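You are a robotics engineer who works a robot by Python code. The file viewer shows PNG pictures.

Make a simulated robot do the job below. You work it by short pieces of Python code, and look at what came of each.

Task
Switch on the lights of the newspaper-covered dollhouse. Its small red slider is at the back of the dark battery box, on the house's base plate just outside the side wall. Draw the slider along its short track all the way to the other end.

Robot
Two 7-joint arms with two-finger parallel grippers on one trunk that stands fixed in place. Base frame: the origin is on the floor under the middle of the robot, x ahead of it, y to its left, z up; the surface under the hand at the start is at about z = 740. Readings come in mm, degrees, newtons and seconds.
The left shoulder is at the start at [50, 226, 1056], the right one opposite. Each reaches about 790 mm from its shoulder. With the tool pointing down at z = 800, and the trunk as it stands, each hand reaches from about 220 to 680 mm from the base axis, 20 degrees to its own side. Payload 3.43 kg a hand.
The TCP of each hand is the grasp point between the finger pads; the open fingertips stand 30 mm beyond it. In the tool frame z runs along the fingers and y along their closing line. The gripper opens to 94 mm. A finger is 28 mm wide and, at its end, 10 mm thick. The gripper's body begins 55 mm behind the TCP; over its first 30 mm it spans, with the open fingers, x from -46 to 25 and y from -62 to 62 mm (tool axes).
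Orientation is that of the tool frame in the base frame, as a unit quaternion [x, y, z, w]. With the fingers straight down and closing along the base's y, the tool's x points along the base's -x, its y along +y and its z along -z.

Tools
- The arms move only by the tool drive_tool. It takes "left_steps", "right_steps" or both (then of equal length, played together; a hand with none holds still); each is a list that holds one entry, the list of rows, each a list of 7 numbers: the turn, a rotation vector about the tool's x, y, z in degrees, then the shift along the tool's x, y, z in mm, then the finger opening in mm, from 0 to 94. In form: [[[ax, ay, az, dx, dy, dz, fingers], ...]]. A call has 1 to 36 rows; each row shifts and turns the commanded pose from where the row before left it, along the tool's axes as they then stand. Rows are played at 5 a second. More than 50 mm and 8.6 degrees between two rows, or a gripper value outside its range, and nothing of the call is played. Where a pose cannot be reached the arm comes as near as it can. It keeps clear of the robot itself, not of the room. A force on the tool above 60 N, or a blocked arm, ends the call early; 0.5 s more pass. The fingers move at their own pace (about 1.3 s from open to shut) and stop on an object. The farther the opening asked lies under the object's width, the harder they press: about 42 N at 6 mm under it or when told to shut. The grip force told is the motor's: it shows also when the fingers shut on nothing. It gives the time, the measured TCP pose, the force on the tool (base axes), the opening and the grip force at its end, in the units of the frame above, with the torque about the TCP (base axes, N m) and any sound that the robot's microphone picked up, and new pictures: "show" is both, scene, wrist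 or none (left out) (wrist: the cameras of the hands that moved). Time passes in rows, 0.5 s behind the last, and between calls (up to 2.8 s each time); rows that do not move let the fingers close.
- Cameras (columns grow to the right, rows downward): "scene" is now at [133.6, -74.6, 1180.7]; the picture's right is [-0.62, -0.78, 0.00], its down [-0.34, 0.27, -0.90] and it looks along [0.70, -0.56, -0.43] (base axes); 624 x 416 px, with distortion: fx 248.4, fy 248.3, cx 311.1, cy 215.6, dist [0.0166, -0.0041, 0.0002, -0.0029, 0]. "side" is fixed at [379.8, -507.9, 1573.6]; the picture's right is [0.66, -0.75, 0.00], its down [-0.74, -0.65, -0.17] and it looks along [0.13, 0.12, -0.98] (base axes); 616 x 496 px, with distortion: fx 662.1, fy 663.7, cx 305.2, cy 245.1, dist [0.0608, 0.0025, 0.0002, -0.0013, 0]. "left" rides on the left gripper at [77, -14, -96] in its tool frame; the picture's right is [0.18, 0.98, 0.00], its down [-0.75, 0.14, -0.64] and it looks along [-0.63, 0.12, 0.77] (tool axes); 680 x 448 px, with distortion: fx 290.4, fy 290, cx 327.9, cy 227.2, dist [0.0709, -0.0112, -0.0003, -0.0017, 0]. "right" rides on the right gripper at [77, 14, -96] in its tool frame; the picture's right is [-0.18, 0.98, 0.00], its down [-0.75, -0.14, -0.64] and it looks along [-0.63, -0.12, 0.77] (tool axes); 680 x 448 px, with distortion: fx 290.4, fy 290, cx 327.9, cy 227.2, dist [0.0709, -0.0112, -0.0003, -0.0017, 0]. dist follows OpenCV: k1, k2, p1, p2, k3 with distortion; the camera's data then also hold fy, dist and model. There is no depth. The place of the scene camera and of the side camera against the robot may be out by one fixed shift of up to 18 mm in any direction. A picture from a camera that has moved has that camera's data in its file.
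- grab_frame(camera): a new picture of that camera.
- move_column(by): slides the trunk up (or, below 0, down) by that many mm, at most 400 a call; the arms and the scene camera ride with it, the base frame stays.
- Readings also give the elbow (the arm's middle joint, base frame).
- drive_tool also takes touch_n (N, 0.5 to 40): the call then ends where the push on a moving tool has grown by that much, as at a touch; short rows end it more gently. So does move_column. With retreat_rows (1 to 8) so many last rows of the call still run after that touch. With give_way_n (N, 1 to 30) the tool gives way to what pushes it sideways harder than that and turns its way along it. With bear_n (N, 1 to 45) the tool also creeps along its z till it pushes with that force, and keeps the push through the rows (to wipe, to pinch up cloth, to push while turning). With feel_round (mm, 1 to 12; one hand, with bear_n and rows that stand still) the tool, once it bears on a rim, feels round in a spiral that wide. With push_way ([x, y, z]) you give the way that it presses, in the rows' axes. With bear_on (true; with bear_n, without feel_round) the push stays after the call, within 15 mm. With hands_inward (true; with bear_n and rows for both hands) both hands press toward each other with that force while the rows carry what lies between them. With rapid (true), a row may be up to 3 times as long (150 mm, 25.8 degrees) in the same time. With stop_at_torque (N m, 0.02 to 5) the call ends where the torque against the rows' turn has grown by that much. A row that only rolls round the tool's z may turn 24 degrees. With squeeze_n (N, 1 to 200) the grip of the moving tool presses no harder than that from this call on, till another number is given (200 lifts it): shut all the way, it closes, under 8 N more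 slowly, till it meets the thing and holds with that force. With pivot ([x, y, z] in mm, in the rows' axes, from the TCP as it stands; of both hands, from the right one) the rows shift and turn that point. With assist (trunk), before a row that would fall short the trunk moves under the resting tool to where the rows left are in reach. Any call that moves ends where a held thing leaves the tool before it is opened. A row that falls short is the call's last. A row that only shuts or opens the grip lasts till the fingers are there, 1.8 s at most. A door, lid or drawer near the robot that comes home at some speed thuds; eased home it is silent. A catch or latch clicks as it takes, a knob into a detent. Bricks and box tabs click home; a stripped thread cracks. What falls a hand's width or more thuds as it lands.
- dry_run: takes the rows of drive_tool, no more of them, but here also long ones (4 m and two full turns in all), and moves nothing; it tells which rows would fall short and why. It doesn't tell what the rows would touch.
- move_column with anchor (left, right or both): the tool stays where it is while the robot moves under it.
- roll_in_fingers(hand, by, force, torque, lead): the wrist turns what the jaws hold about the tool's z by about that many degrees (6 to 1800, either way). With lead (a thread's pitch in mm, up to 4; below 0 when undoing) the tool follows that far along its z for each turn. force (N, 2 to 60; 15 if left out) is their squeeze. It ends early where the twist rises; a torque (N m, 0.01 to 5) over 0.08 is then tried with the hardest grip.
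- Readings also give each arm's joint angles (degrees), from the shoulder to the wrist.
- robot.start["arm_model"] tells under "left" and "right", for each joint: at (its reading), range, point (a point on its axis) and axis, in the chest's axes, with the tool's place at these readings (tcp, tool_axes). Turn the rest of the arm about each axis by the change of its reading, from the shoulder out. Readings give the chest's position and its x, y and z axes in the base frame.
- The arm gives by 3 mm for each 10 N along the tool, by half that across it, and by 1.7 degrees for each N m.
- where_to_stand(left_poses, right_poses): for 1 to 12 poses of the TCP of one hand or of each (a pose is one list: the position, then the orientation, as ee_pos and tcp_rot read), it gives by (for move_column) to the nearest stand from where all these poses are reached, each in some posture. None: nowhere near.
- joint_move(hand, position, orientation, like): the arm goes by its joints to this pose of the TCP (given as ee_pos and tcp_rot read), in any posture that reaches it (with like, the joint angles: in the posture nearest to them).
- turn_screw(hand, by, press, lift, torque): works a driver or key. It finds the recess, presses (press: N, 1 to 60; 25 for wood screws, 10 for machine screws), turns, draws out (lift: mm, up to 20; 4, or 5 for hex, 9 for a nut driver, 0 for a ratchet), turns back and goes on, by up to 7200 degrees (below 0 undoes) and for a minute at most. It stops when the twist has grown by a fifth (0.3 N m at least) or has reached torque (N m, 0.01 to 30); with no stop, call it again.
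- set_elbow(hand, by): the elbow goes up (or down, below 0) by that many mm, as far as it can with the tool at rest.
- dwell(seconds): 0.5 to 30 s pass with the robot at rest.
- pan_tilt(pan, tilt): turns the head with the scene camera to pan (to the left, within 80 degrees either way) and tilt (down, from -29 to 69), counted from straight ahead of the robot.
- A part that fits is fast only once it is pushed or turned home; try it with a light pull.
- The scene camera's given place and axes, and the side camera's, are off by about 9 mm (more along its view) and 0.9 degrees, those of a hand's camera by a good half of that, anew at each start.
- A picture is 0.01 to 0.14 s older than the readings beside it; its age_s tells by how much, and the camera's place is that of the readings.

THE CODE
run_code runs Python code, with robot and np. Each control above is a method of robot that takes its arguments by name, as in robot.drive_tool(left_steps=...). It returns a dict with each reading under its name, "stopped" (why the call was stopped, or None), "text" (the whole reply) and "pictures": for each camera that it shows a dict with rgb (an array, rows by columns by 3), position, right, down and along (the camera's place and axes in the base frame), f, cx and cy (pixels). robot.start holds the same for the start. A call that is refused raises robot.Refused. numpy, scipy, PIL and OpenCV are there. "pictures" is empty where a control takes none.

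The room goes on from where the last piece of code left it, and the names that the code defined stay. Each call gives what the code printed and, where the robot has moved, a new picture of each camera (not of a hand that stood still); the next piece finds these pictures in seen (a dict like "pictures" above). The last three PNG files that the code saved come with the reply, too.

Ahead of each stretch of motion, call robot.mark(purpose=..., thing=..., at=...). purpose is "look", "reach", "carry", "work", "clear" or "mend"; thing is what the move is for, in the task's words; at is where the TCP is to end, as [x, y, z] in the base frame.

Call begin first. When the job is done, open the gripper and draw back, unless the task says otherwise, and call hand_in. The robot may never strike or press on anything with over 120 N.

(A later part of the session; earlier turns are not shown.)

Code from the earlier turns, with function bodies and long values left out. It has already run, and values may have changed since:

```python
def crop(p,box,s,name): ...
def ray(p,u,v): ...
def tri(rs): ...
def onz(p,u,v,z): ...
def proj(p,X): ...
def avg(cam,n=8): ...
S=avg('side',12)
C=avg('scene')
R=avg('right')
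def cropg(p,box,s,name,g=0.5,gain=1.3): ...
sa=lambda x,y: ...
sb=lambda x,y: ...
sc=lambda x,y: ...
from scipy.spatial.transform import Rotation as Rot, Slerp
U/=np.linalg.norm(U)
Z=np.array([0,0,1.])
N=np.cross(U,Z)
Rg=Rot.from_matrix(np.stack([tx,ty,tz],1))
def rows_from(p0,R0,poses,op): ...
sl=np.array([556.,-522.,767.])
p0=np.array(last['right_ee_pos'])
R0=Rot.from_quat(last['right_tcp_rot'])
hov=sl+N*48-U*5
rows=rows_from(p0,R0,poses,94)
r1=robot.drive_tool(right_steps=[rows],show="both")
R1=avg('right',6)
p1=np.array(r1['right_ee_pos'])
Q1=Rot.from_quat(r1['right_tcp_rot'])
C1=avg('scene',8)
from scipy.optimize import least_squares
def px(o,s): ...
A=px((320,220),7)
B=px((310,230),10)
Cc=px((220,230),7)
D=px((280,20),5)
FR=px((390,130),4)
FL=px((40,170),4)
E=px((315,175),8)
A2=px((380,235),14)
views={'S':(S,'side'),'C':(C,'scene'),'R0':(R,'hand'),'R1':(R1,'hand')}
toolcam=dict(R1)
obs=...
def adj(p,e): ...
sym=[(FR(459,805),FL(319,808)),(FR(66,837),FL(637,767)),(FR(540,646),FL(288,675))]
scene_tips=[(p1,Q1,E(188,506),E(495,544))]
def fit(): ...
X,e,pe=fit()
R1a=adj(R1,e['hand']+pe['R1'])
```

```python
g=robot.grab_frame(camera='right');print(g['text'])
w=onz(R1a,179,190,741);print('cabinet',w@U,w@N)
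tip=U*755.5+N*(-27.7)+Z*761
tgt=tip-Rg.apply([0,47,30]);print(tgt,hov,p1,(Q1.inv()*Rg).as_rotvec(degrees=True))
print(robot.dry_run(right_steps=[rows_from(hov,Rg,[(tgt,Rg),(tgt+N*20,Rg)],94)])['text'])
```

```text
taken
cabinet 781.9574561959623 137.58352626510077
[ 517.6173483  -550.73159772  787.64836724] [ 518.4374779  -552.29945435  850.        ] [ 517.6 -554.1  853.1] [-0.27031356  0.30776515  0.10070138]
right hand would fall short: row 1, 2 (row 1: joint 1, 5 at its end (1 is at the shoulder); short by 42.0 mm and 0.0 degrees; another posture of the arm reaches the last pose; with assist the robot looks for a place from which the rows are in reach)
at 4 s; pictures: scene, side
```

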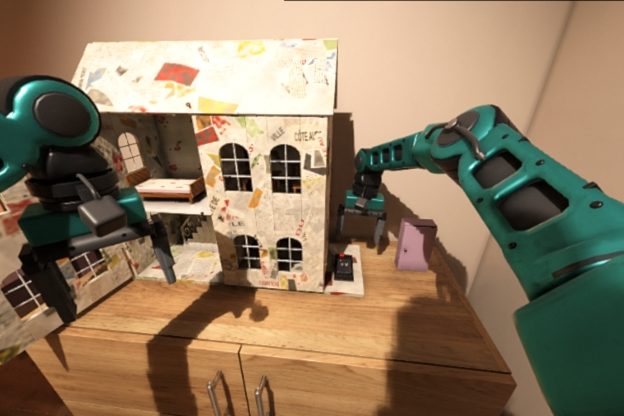

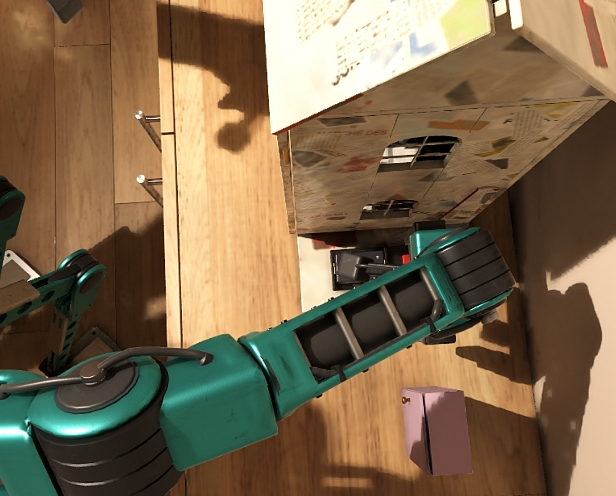

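```python
def line(a,b,n): return [(a+(b-a)*i/n,Rg) for i in range(1,n+1)]
print(robot.dry_run(right_steps=[rows_from(hov,Rg,line(hov,tgt,14)+line(tgt,tgt+N*20,8),94)])['text'])
am=robot.start['arm_model']['right']
def fk(q,chest=np.array([.5,.5,1055.7])):
    T=np.eye(4);pts=[]
    for i in range(7):
        a=np.array(am['axis'][i]);a/=np.linalg.norm(a);p=np.array(am['point'][i])
        pts.append(T[:3,:3]@p+T[:3,3]+chest)
        M=np.eye(4);M[:3,:3]=Rot.from_rotvec(a*(q[i]-am['at'][i]),degrees=True).as_matrix();M[:3,3]=p-M[:3,:3]@p;T=T@M
    return T[:3,:3]@am['tcp']+T[:3,3]+chest,Rot.from_matrix(T[:3,:3]@np.array(am['tool_axes']).T),np.array(pts)
q1=np.array(r1['right_joint angles']);print(fk(q1)[0],fk(q1)[2][3])
def ik(p,q,ez):
    def f(q):
        a,b,c=fk(q);return np.r_[a-p,5*(b.inv()*Rg).as_rotvec(degrees=True),.2*(c[3,2]-ez)]
    s=least_squares(f,q);return s.x,s.cost
for p in (hov,tgt):
    q=q1.copy()
    for ez in range(1140,960,-20):
        q,c=ik(p,q,ez);print(ez,q.round(0),round(c,2),fk(q)[2][3].round())
print(robot.where_to_stand(right_poses=[[*tgt,*Rg.as_quat()],[*(tgt+N*20),*Rg.as_quat()]])['text'])
for uv in [(135,280),(60,322),(0,357)]: print(onz(C,*uv,750))
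```

```text
right hand would fall short: row 6, 9, 11, 13 (row 6: joint 1, 5 at its end (1 is at the shoulder); short by 5.0 mm and 0.0 degrees; another posture of the arm reaches the last pose; with assist the robot looks for a place from which the rows are in reach)
[ 518.67480317 -553.10249865  852.75462399] [ 250.84917394 -444.36705593 1122.6888302 ]
1140 [-65. 143.  -6.  44. 174. -65.  11.] 0.0 [ 277. -411. 1140.]
1120 [-67. 132.  24.  44. 142. -70.  22.] 0.0 [ 250. -446. 1120.]
1100 [-72. 127.  43.  44. 125. -74.  27.] 0.0 [ 239. -460. 1100.]
1080 [-79. 124.  62.  44. 112. -79.  30.] 0.0 [ 233. -468. 1080.]
1060 [-88. 122.  80.  44. 100. -83.  31.] 0.0 [ 229. -472. 1060.]
1040 [-96. 122.  99.  44.  89. -88.  31.] 0.0 [ 228. -472. 1040.]
1020 [-104.  124.  117.   44.   77.  -93.   31.] 0.0 [ 230. -468. 1020.]
1000 [-111.  127.  135.   44.   65.  -98.   29.] 0.0 [ 235. -461. 1000.]
980 [-116.  131.  154.   44.   50. -103.   26.] 0.0 [ 244. -448.  980.]
1140 [-73. 145. -10.  44. 185. -59.   7.] 23.43 [ 293. -402. 1108.]
1120 [-74. 145.  -9.  43. 185. -60.   7.] 4.88 [ 293. -402. 1105.]
1100 [-76. 150. -23.  42. 202. -62.   0.] 0.0 [ 307. -383. 1100.]
1080 [-82. 158. -46.  42. 231. -67.  -8.] 0.0 [ 326. -353. 1080.]
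1060 [-87. 162. -60.  42. 248. -73. -12.] 0.0 [ 333. -338. 1060.]
1040 [-92. 164. -72.  42. 262. -78. -13.] 0.0 [ 336. -329. 1040.]
1020 [-97. 165. -83.  42. 274. -83. -13.] 0.0 [ 336. -325. 1020.]
1000 [-101.  165.  -94.   42.  286.  -87.  -12.] 0.0 [ 333. -324. 1000.]
980 [-106.  164. -105.   42.  299.  -92.  -10.] 0.0 [ 327. -328.  980.]
by: None
[816.5 -39.3 750. ]
[758.4  97.8 750. ]
[721.4 175.  750. ]
at 4 s; pictures: scene, side
```

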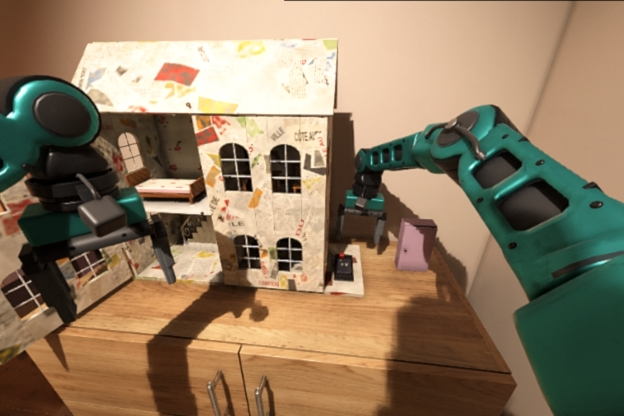

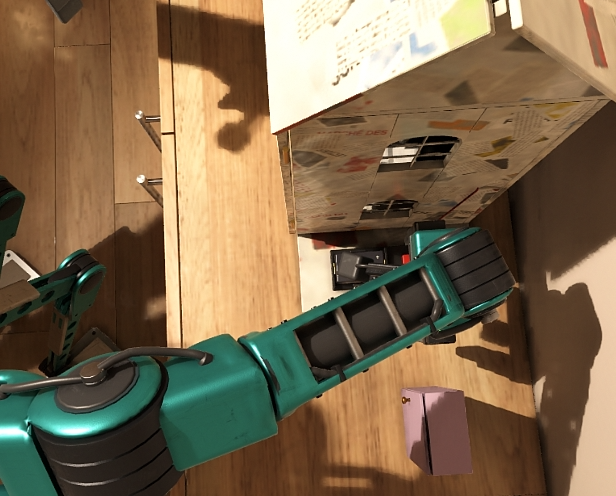

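```python
robot.mark(purpose="reach",thing="small red slider",at=[517.6,-554.1,808.0])
ra=robot.move_column(by=-35,anchor="right")
print(ra['stopped'],ra['right_ee_pos'],ra['right_joint angles'],ra['trunk travel left (down, up)'])
if ra['stopped'] is None and np.linalg.norm(np.array(ra['right_ee_pos'])-p1)<7:
    by=max(-45,806-ra['right_ee_pos'][2])
    r2=robot.move_column(by=by)
    print(r2['text'])
    R2=avg('right',6)
    cropg(R2,(290,40,490,240),5,'a.png',0.7,1.2)
    print(((proj(adj(R2,e['hand']),[X[k] for k in('slider','plus','minus','boxBR','boxBL')])-[290,40]+.5)*5).round())
```

```text
None [517.4, -554.0, 852.9] [-61.9, 133.0, 20.3, 44.3, 142.7, -73.0, 22.3] [-48.0, 219.0]
t: 6.0
left_ee_pos: [474.8, -45.5, 899.3]
left_tcp_rot: [0.0, 1.0, 0.0, 0.0]
left_force: [0.4, 0.0, -0.5]
left_ft_torque: [-0.01, -0.02, -0.03]
left_opening: 94.1
left_finger_force: 0.0
left_joint angles: [86.9, -2.7, -61.4, 68.4, 75.4, -115.2, 67.2]
left_elbow: [353.3, 193.8, 969.0]
right_ee_pos: [518.0, -553.6, 807.1]
right_tcp_rot: [0.383, 0.923, 0.029, 0.015]
right_force: [0.6, 0.9, -0.3]
right_ft_torque: [0.0, -0.01, 0.0]
right_opening: 94.0
right_finger_force: 0.1
right_joint angles: [-61.7, 133.1, 20.1, 44.3, 142.9, -73.1, 22.3]
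right_elbow: [247.6, -440.0, 1060.7]
trunk travel left (down, up): [-3.0, 264.0]
chest position: [0.7, -1.4, 975.3]
chest axes: [[1.0, 0.0, -0.0001], [0.0, 1.0, 0.0], [0.0001, 0.0, 1.0]]
head pan, tilt: [-38.5, 25.7]
[[561. 626.]
 [620. 234.]
 [367. 290.]
 [273. 772.]
 [706. 684.]]
at 6 s; pictures: scene, right, left, side, a.png
```

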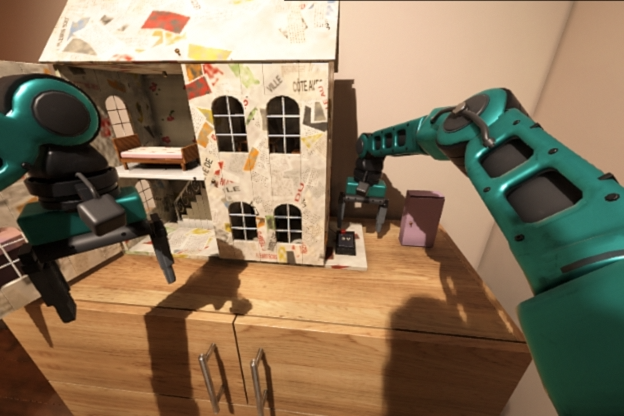

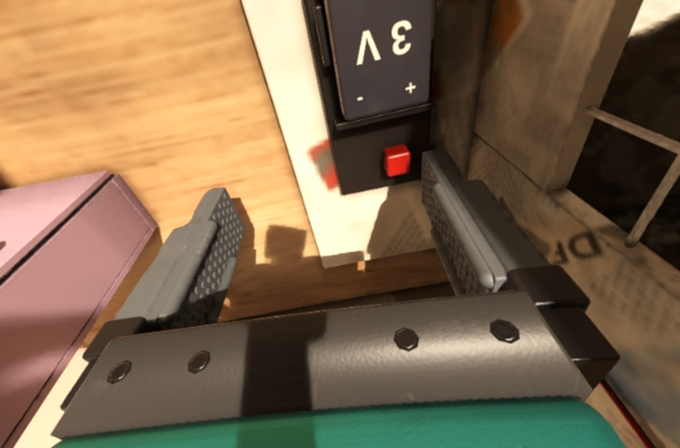

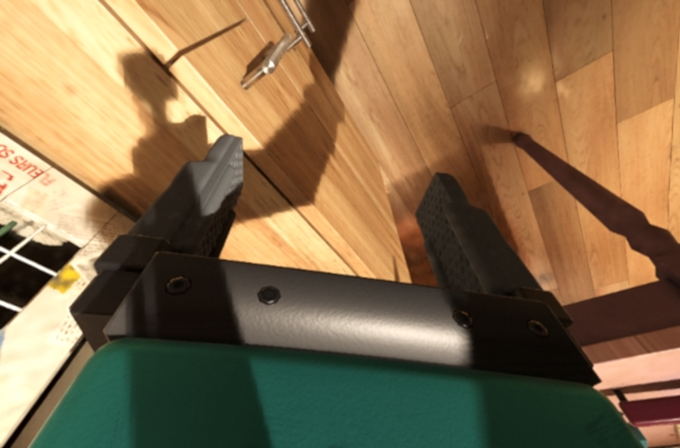

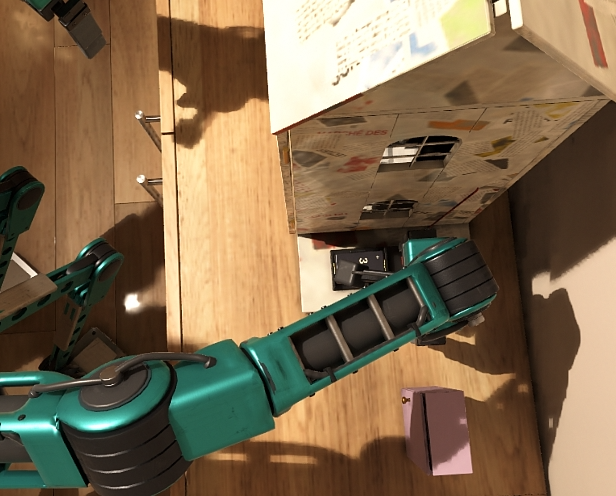

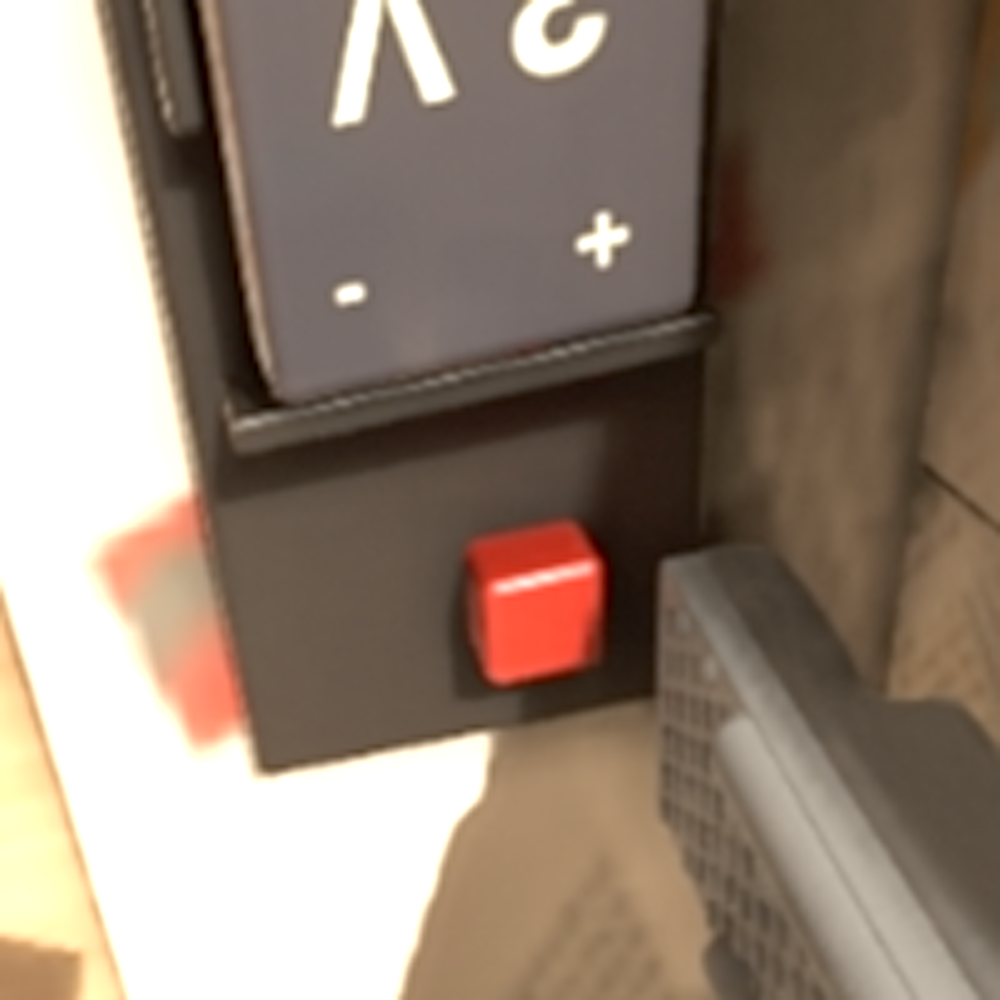

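```python
p2=np.array(r2['right_ee_pos']);Q2=Rot.from_quat(r2['right_tcp_rot'])
G=px((290,40),5);views['R2']=(R2,'hand')
for k,uv in dict(slider=G(547,626),plus=G(603,240),minus=G(350,294),boxBR=G(260,772),wallR=G(236,438),wallL=G(714,326),plBR=(324,268)).items(): obs[k]['R2']=uv
X,e,pe=fit()
print('cam in tool',Q2.inv().apply(R2['position']-p2),pe['R2'])
t=p2+Q2.apply([0,47,30]);print('tip',t@U,t@N,t[2],'slider in tool',Q2.inv().apply(X['slider']-p2))
s=X['slider'];tip=s-N*10.3;tip[2]=s[2]-8
tgt=tip-Q2.apply([0,47,30]);print(tgt,tgt-p2)
def line(a,b,n): return [(a+(b-a)*i/n,Q2) for i in range(1,n+1)]
print(robot.dry_run(right_steps=[rows_from(p2,Q2,line(p2,tgt,6)+line(tgt,tgt+N*22,12),94)])['text'])
```

```text
cost 19.290876622354777 141 max 3.5313896953419053 {'side': array([-2.45,  5.64,  0.29, -0.46, -0.11, -0.03]), 'scene': array([ 4.9 , -1.83,  1.41, -0.01,  0.13, -0.08]), 'hand': array([ 2.65, -5.07,  2.01, -0.04, -0.37,  0.35])} 13.604546159957398 [[ 23.4  39.4 -61.2]
 [ 23.3  21.7 -61.2]
 [ 22.8  47.1 -52.6]]
slider [ 544.7 -524.1  769.4] u,n 755.8 -16.7 [1.3 0.8 2.2]
plus [ 521.4 -495.1  775.8] u,n 718.7 -20.6 [1.  0.7 2. ]
minus [ 506.6 -509.1  776. ] u,n 718.2 -0.3 [0.9 0.7 2.1]
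boxBR [ 536.4 -559.6  756. ] u,n 775.0 14.3 [1.2 1.1 2.3]
boxBL [ 571.6 -524.   756.7] u,n 774.6 -35.9 [1.7 1.  2.9]
boxFR [ 458.  -480.4  752. ] u,n 663.5 14.0 [1.3 0.9 2.2]
plFR [ 413.1 -469.   747.2] u,n 623.8 37.8 [1.4 1.  2.3]
plBR [ 564.5 -622.   751.6] u,n 839.1 38.2 [1.4 1.7 2.4]
wallR [ 505.9 -523.9  775.2] u,n 728.2 10.7 [1.  0.9 2.7]
wallL [ 538.1 -495.2  767.9] u,n 730.6 -32.4 [1.6 0.7 3.2]
cam in tool [ 75.84186163  12.17362847 -97.13076132] [ 0.59896312 -0.05558782 -0.04545547  0.0197717   0.01602813  0.02017499]
tip 757.8830641902996 -25.8226058859667 780.221074259466 slider in tool [ 2.19474126 37.20064039 40.17682186]
[ 517.34015187 -551.26234727  788.29546481] [ -0.65984813   2.33765273 -18.80453519]
every row is in reach
at 6 s; pictures: scene, side
```

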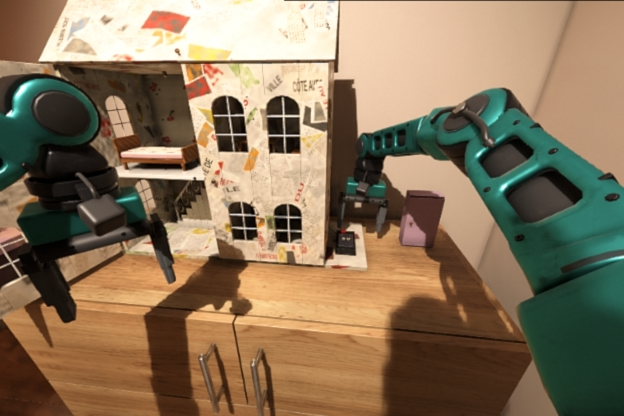

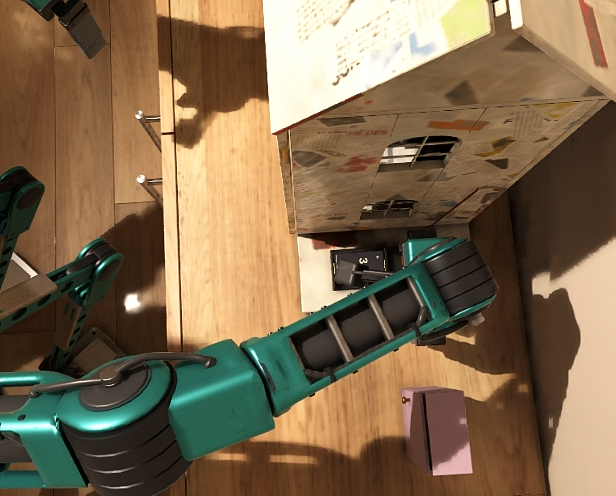

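```python
robot.mark(purpose="reach",thing="small red slider",at=tgt.round(1).tolist())
d=tgt-p2
poses=[(p2+d*[a,a,b],Q2) for a,b in [(.5,.22),(.9,.46),(1,.68),(1,.87),(1,1)]]
r3=robot.drive_tool(right_steps=[rows_from(p2,Q2,poses,94)],touch_n=4)
print(r3['text'])
R3=avg('right',6)
cropg(R3,(290,60,490,260),5,'a.png',0.7,1.2)
H=px((290,60),5)
print(((proj(adj(R3,e['hand']),[X[k] for k in('slider','plus','minus','boxBR','boxBL')])-[290,60]+.5)*5).round())
```

```text
t: 7.5
left_ee_pos: [474.8, -45.4, 898.9]
left_tcp_rot: [0.0, 1.0, 0.0, 0.0]
left_force: [0.3, -0.8, 0.5]
left_ft_torque: [-0.02, -0.03, -0.02]
left_opening: 94.1
left_finger_force: 0.0
left_joint angles: [86.8, -2.7, -61.4, 68.4, 75.4, -115.2, 67.2]
left_elbow: [353.3, 193.8, 969.0]
right_ee_pos: [517.0, -552.5, 789.5]
right_tcp_rot: [0.383, 0.923, 0.029, 0.015]
right_force: [-0.2, 0.0, -0.6]
right_ft_torque: [0.03, -0.01, 0.0]
right_opening: 94.0
right_finger_force: 0.1
right_joint angles: [-63.4, 132.7, 20.5, 45.5, 142.8, -70.7, 22.7]
right_elbow: [244.2, -443.1, 1052.4]
right joints allow a turn about the tool's z of: [150.0, -190.0]
trunk travel left (down, up): [-3.0, 264.0]
chest position: [0.6, -1.4, 975.3]
chest axes: [[1.0, 0.0, 0.0], [0.0, 1.0, 0.0], [0.0, 0.0, 1.0]]
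head pan, tilt: [-38.5, 25.7]
[[591. 661.]
 [667. 264.]
 [381. 323.]
 [273. 796.]
 [745. 707.]]
at 7 s; pictures: scene, right, side, a.png
```

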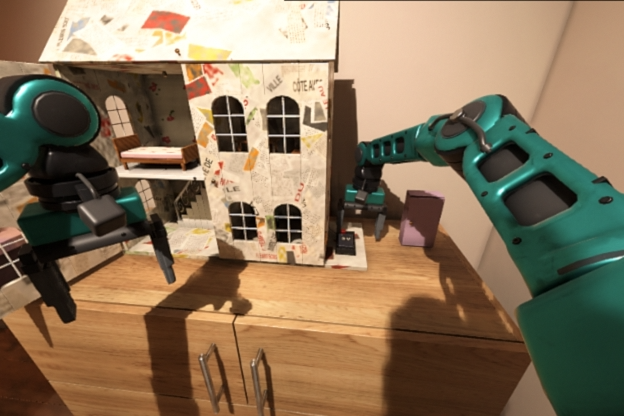

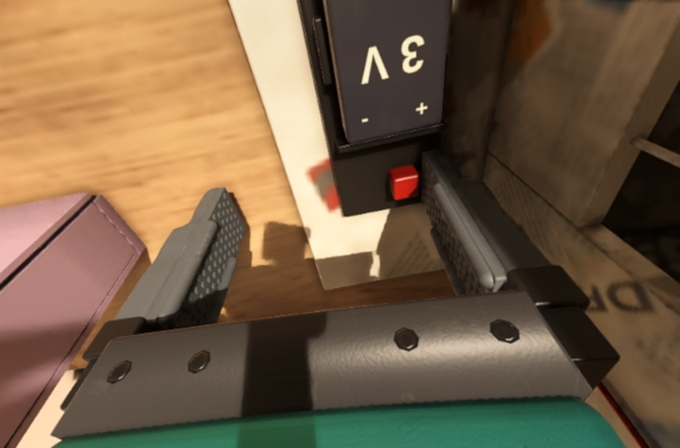

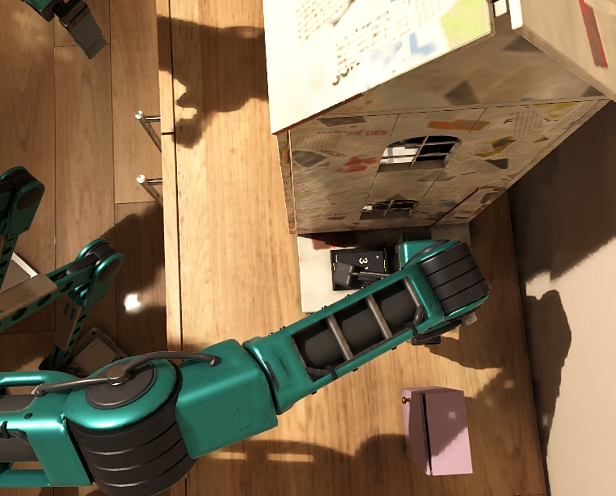

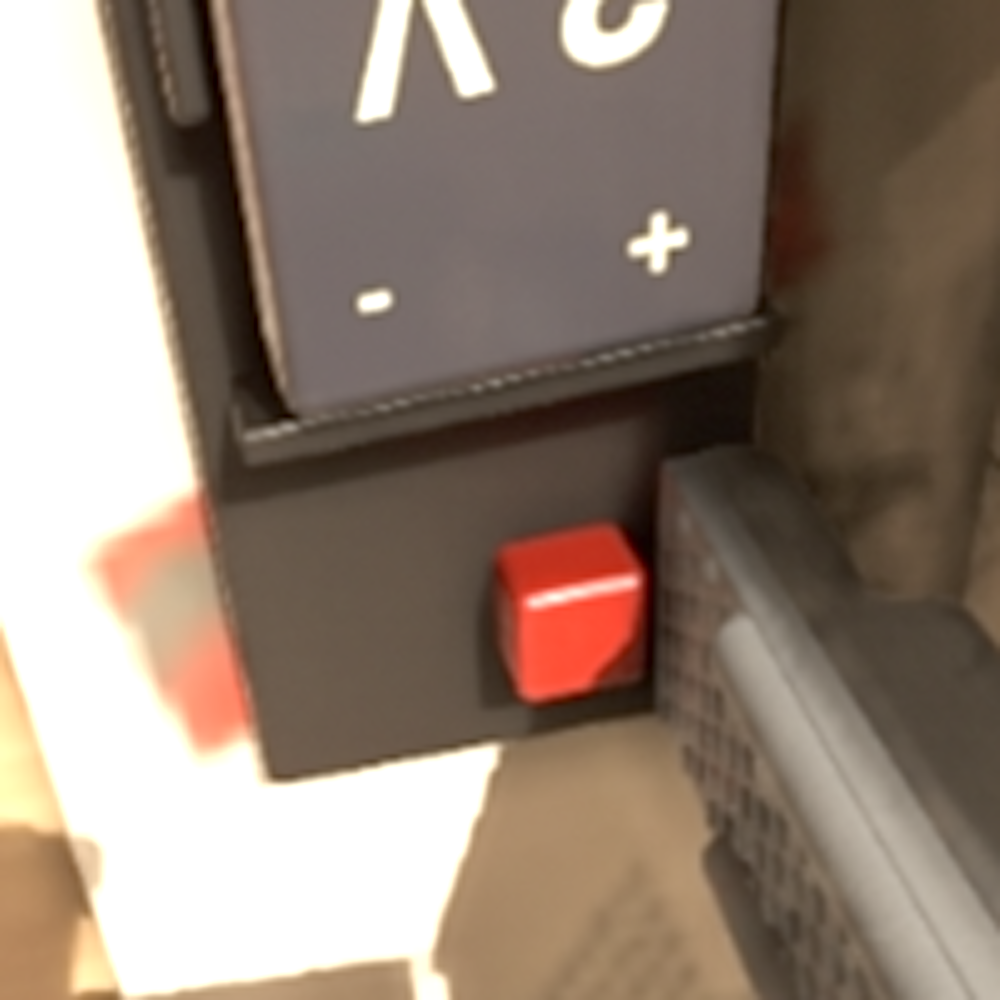

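```python
p3=np.array(r3['right_ee_pos']);Q3=Rot.from_quat(r3['right_tcp_rot'])
ds=np.cumsum([1.5]*7+[1.0]*12);dz=np.minimum(np.arange(1,len(ds)+1)*1.0,2.0)
poses=[(p3+N*a-Z*b,Q3) for a,b in zip(ds,dz)]
robot.mark(purpose="work",thing="small red slider",at=(p3+N*17-Z*2).round(1).tolist())
r4=robot.drive_tool(right_steps=[rows_from(p3,Q3,poses,94)],touch_n=8)
print(r4['text'])
p4=np.array(r4['right_ee_pos']);print((p4-p3)@N,np.array(r4['right_force'])@N)
R4=avg('right',4)
cropg(R4,(290,60,490,260),5,'a.png',0.7,1.2)
```

```text
t: 11.3
left_ee_pos: [474.8, -45.4, 898.9]
left_tcp_rot: [0.0, 1.0, 0.0, 0.0]
left_force: [-0.9, 0.4, 0.7]
left_ft_torque: [0.0, -0.02, 0.03]
left_opening: 94.1
left_finger_force: 0.0
left_joint angles: [86.8, -2.7, -61.4, 68.4, 75.4, -115.2, 67.2]
left_elbow: [353.3, 193.8, 969.0]
right_ee_pos: [505.9, -560.6, 784.4]
right_tcp_rot: [0.382, 0.924, 0.032, 0.014]
right_force: [-0.3, 0.7, 0.1]
right_ft_torque: [-0.04, 0.01, 0.01]
right_opening: 94.0
right_finger_force: 0.1
right_joint angles: [-62.4, 130.6, 20.2, 47.0, 141.8, -70.1, 21.8]
right_elbow: [234.7, -451.7, 1052.9]
right joints allow a turn about the tool's z of: [150.0, -190.0]
trunk travel left (down, up): [-3.0, 264.0]
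chest position: [0.6, -1.4, 975.3]
chest axes: [[1.0, 0.0, 0.0], [0.0, 1.0, 0.0], [0.0, 0.0, 1.0]]
head pan, tilt: [-38.5, 25.7]
heard: click
stopped in row 17 (right hand): the force on the tool changed by as much as was asked; the commanded pose now lies on the row's line, as far along as the tool got
13.582396759096202 -0.2808412867039413
at 11 s; pictures: scene, right, side, a.png
```

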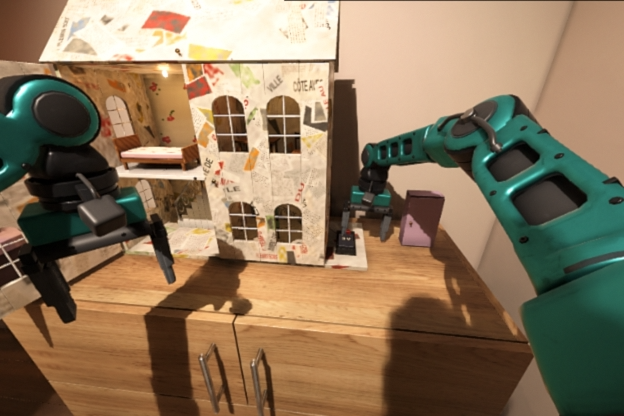

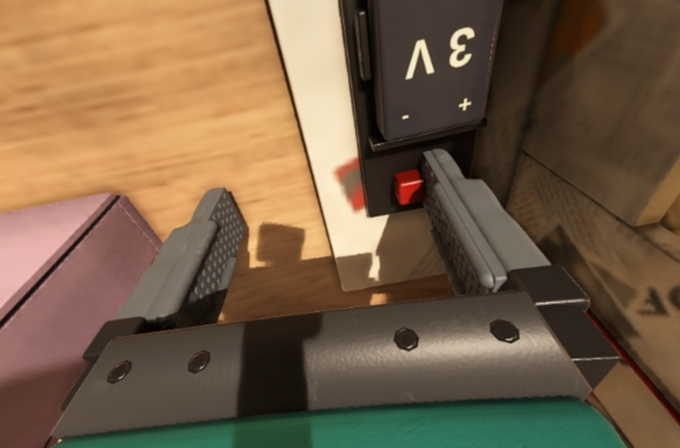

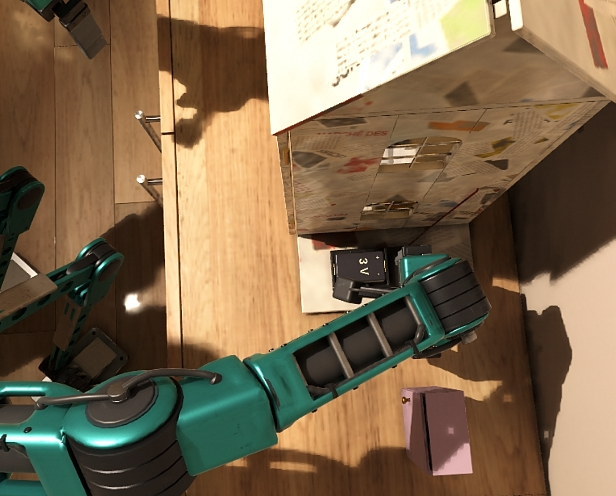

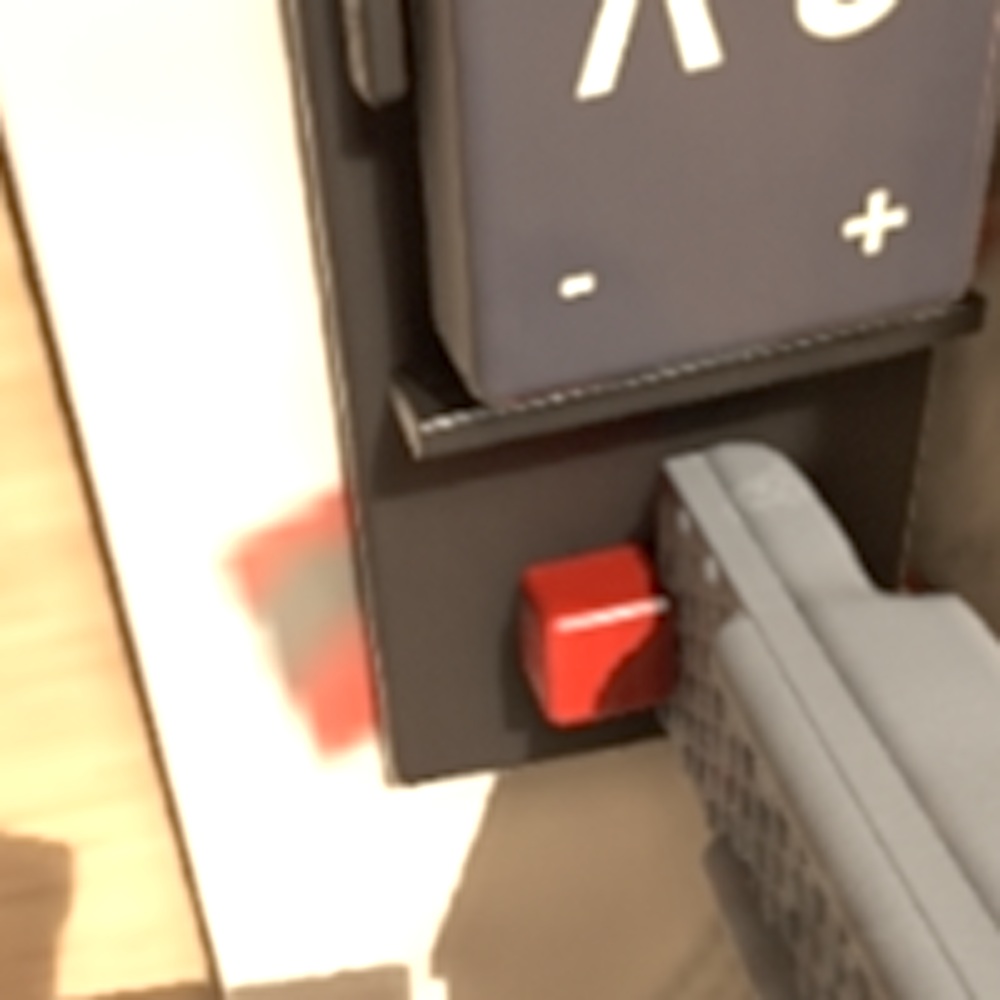

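```python
for nm,p,o in [('before',R3,dict(slider=H(585,640),plus=H(659,242),minus=H(374,301),boxBR=H(272,782))),('after',R4,dict(slider=H(615,664),plus=H(875,222),minus=H(577,284),boxBR=H(398,787)))]:
    q=adj(p,e['hand'])
    for k,uv in o.items():
        w=onz(q,*uv,X[k][2]);print(nm,k,round(w@U,1),round(w@N,1))
w=onz(q,*H(918,480),756.3);print('box wall-side edge',w@N)
C4=avg('scene',3);cropg(C4,(90,50,350,280),4,'a.png',1,1)
```

```text
before slider 753.4 -16.3
before plus 717.0 -20.1
before minus 716.7 0.0
before boxBR 773.2 14.1
after slider 755.0 -3.3
after plus 718.4 -18.9
after minus 717.8 1.3
after boxBR 774.9 15.8
box wall-side edge -34.509673294888856
at 11 s; pictures: a.png
```

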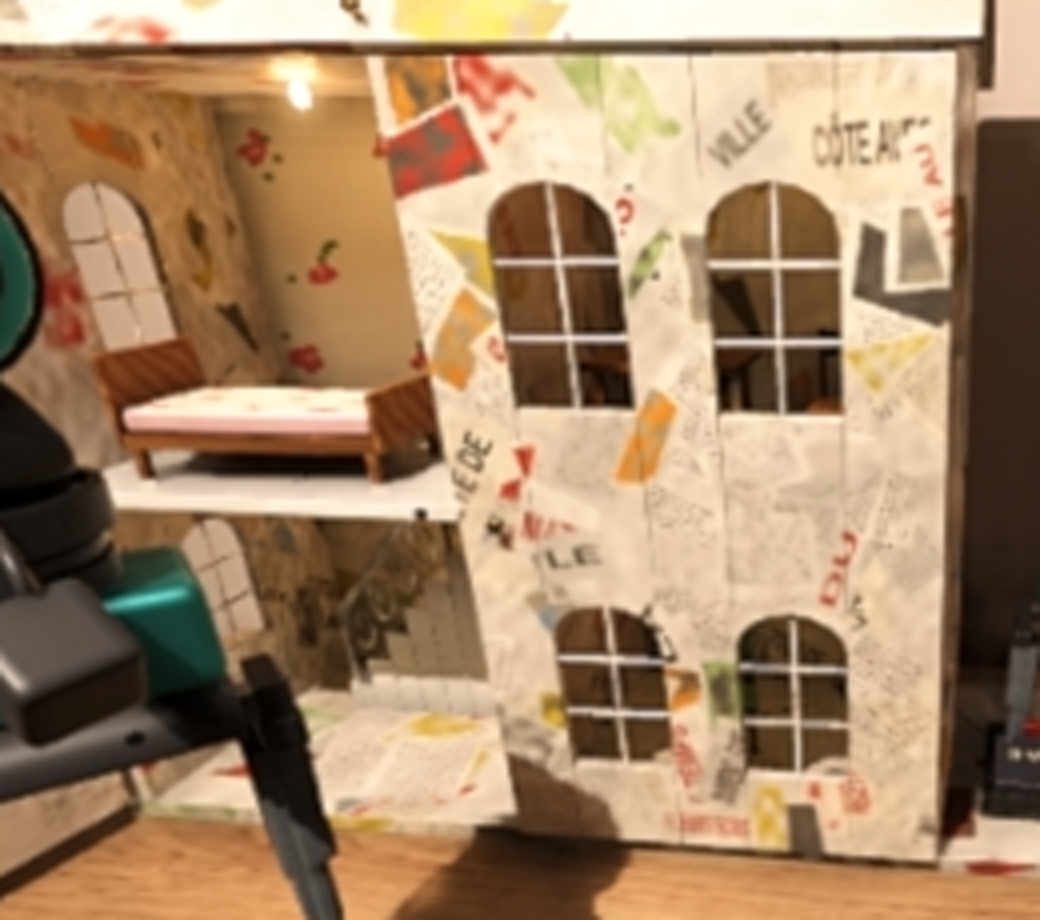

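```python
Q4=Rot.from_quat(r4['right_tcp_rot'])
way=[(-2,0,1),(-3,0,8),(-3,0,22),(0,-3,42),(5,-12,64),(11,-28,85),(17,-48,102),(22,-68,113),(25,-82,118),(26,-88,120)]
poses=[(p4+N*a+U*b+Z*c,Q4) for a,b,c in way]
rows=rows_from(p4,Q4,poses,94)
dr=robot.dry_run(right_steps=[rows])['text'];print(dr)
if 'every row' in dr:
    robot.mark(purpose="clear",thing="small red slider",at=poses[-1][0].round(1).tolist())
    r5=robot.drive_tool(right_steps=[rows]);print(r5['text'])
    R5=avg('right',4);S5=avg('side',4)
    cropg(R5,(300,110,480,270),5,'a.png',0.7,1.2)
    cropg(S5,(320,220,460,320),7,'b.png',1,1)
```

```text
every row is in reach
t: 13.6
left_ee_pos: [474.8, -45.5, 898.9]
left_tcp_rot: [0.0, 1.0, 0.0, 0.0]
left_force: [0.0, 0.9, -0.5]
left_ft_torque: [0.02, -0.03, 0.01]
left_opening: 94.1
left_finger_force: 0.0
left_joint angles: [86.9, -2.8, -61.4, 68.4, 75.5, -115.2, 67.2]
left_elbow: [349.9, 193.1, 963.5]
right_ee_pos: [425.1, -517.2, 906.5]
right_tcp_rot: [0.386, 0.922, 0.032, 0.016]
right_force: [-0.4, 1.0, 0.4]
right_ft_torque: [0.0, 0.03, 0.02]
right_opening: 94.0
right_finger_force: 0.2
right_joint angles: [-19.8, 124.7, 4.6, 78.7, 129.1, -77.8, 38.1]
right_elbow: [123.4, -472.5, 1135.0]
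right joints allow a turn about the tool's z of: [150.0, -210.0]
trunk travel left (down, up): [-3.0, 264.0]
chest position: [0.7, 0.5, 974.2]
chest axes: [[1.0, 0.0, 0.0001], [0.0, 1.0, 0.0], [-0.0001, 0.0, 1.0]]
head pan, tilt: [-38.5, 25.7]
at 14 s; pictures: scene, right, side, a.png, b.png
```

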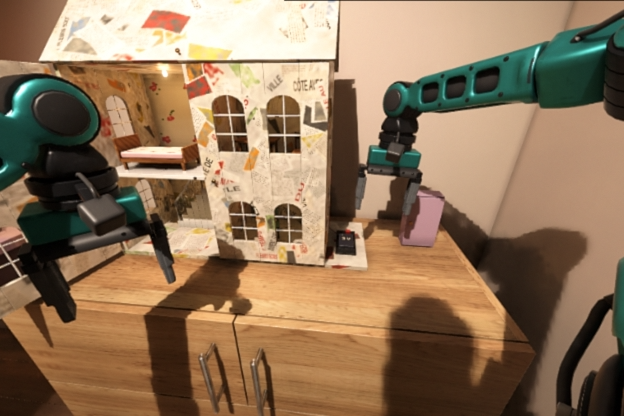

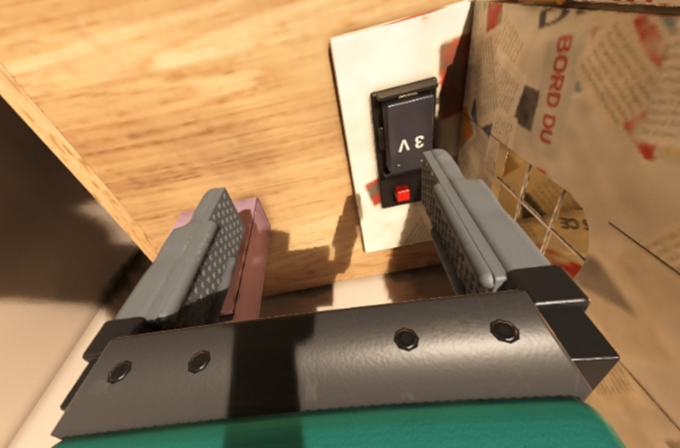

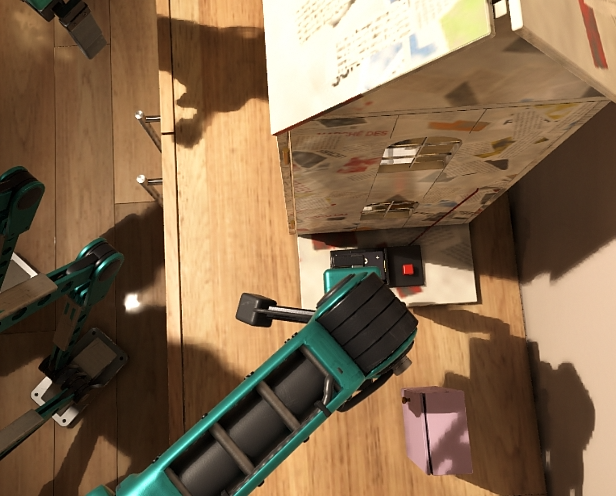

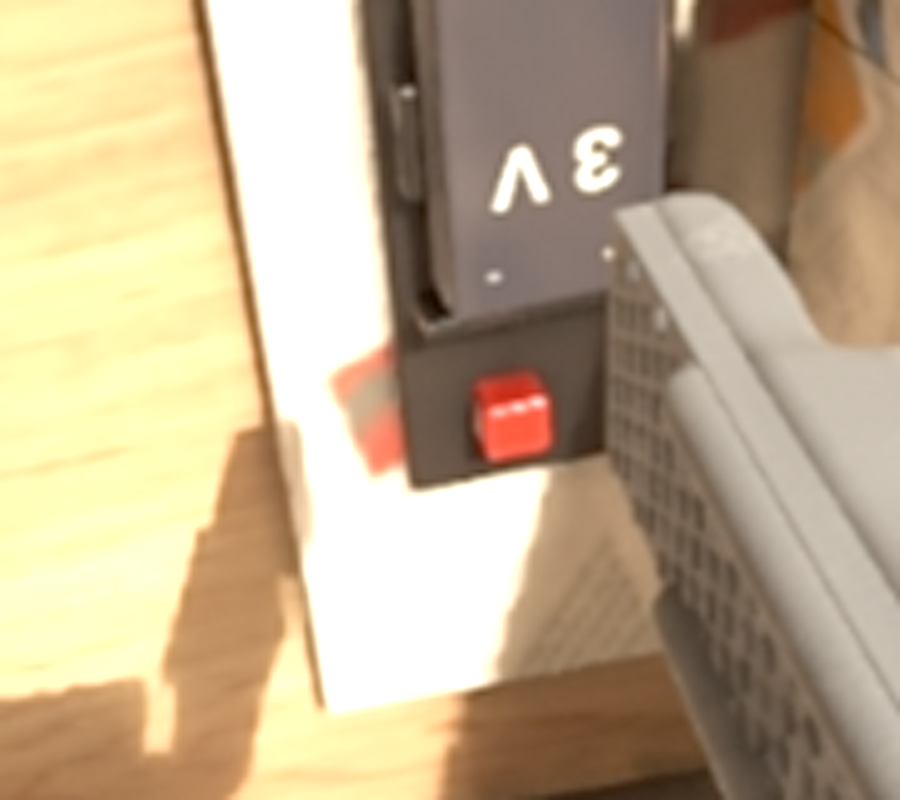

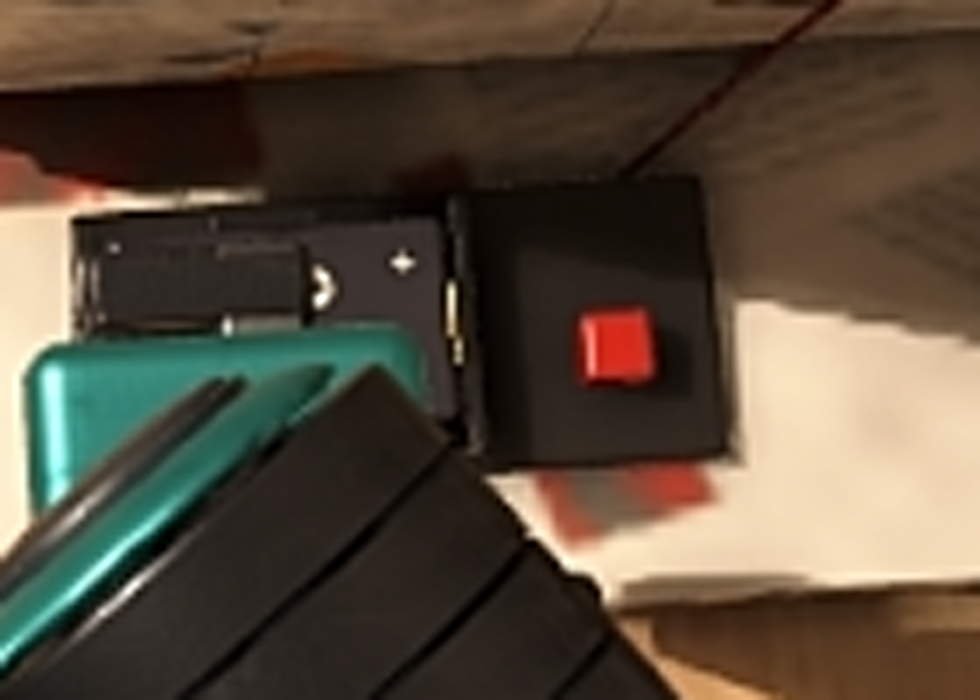

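Request:
hand_in()

```text
Handed in.
```

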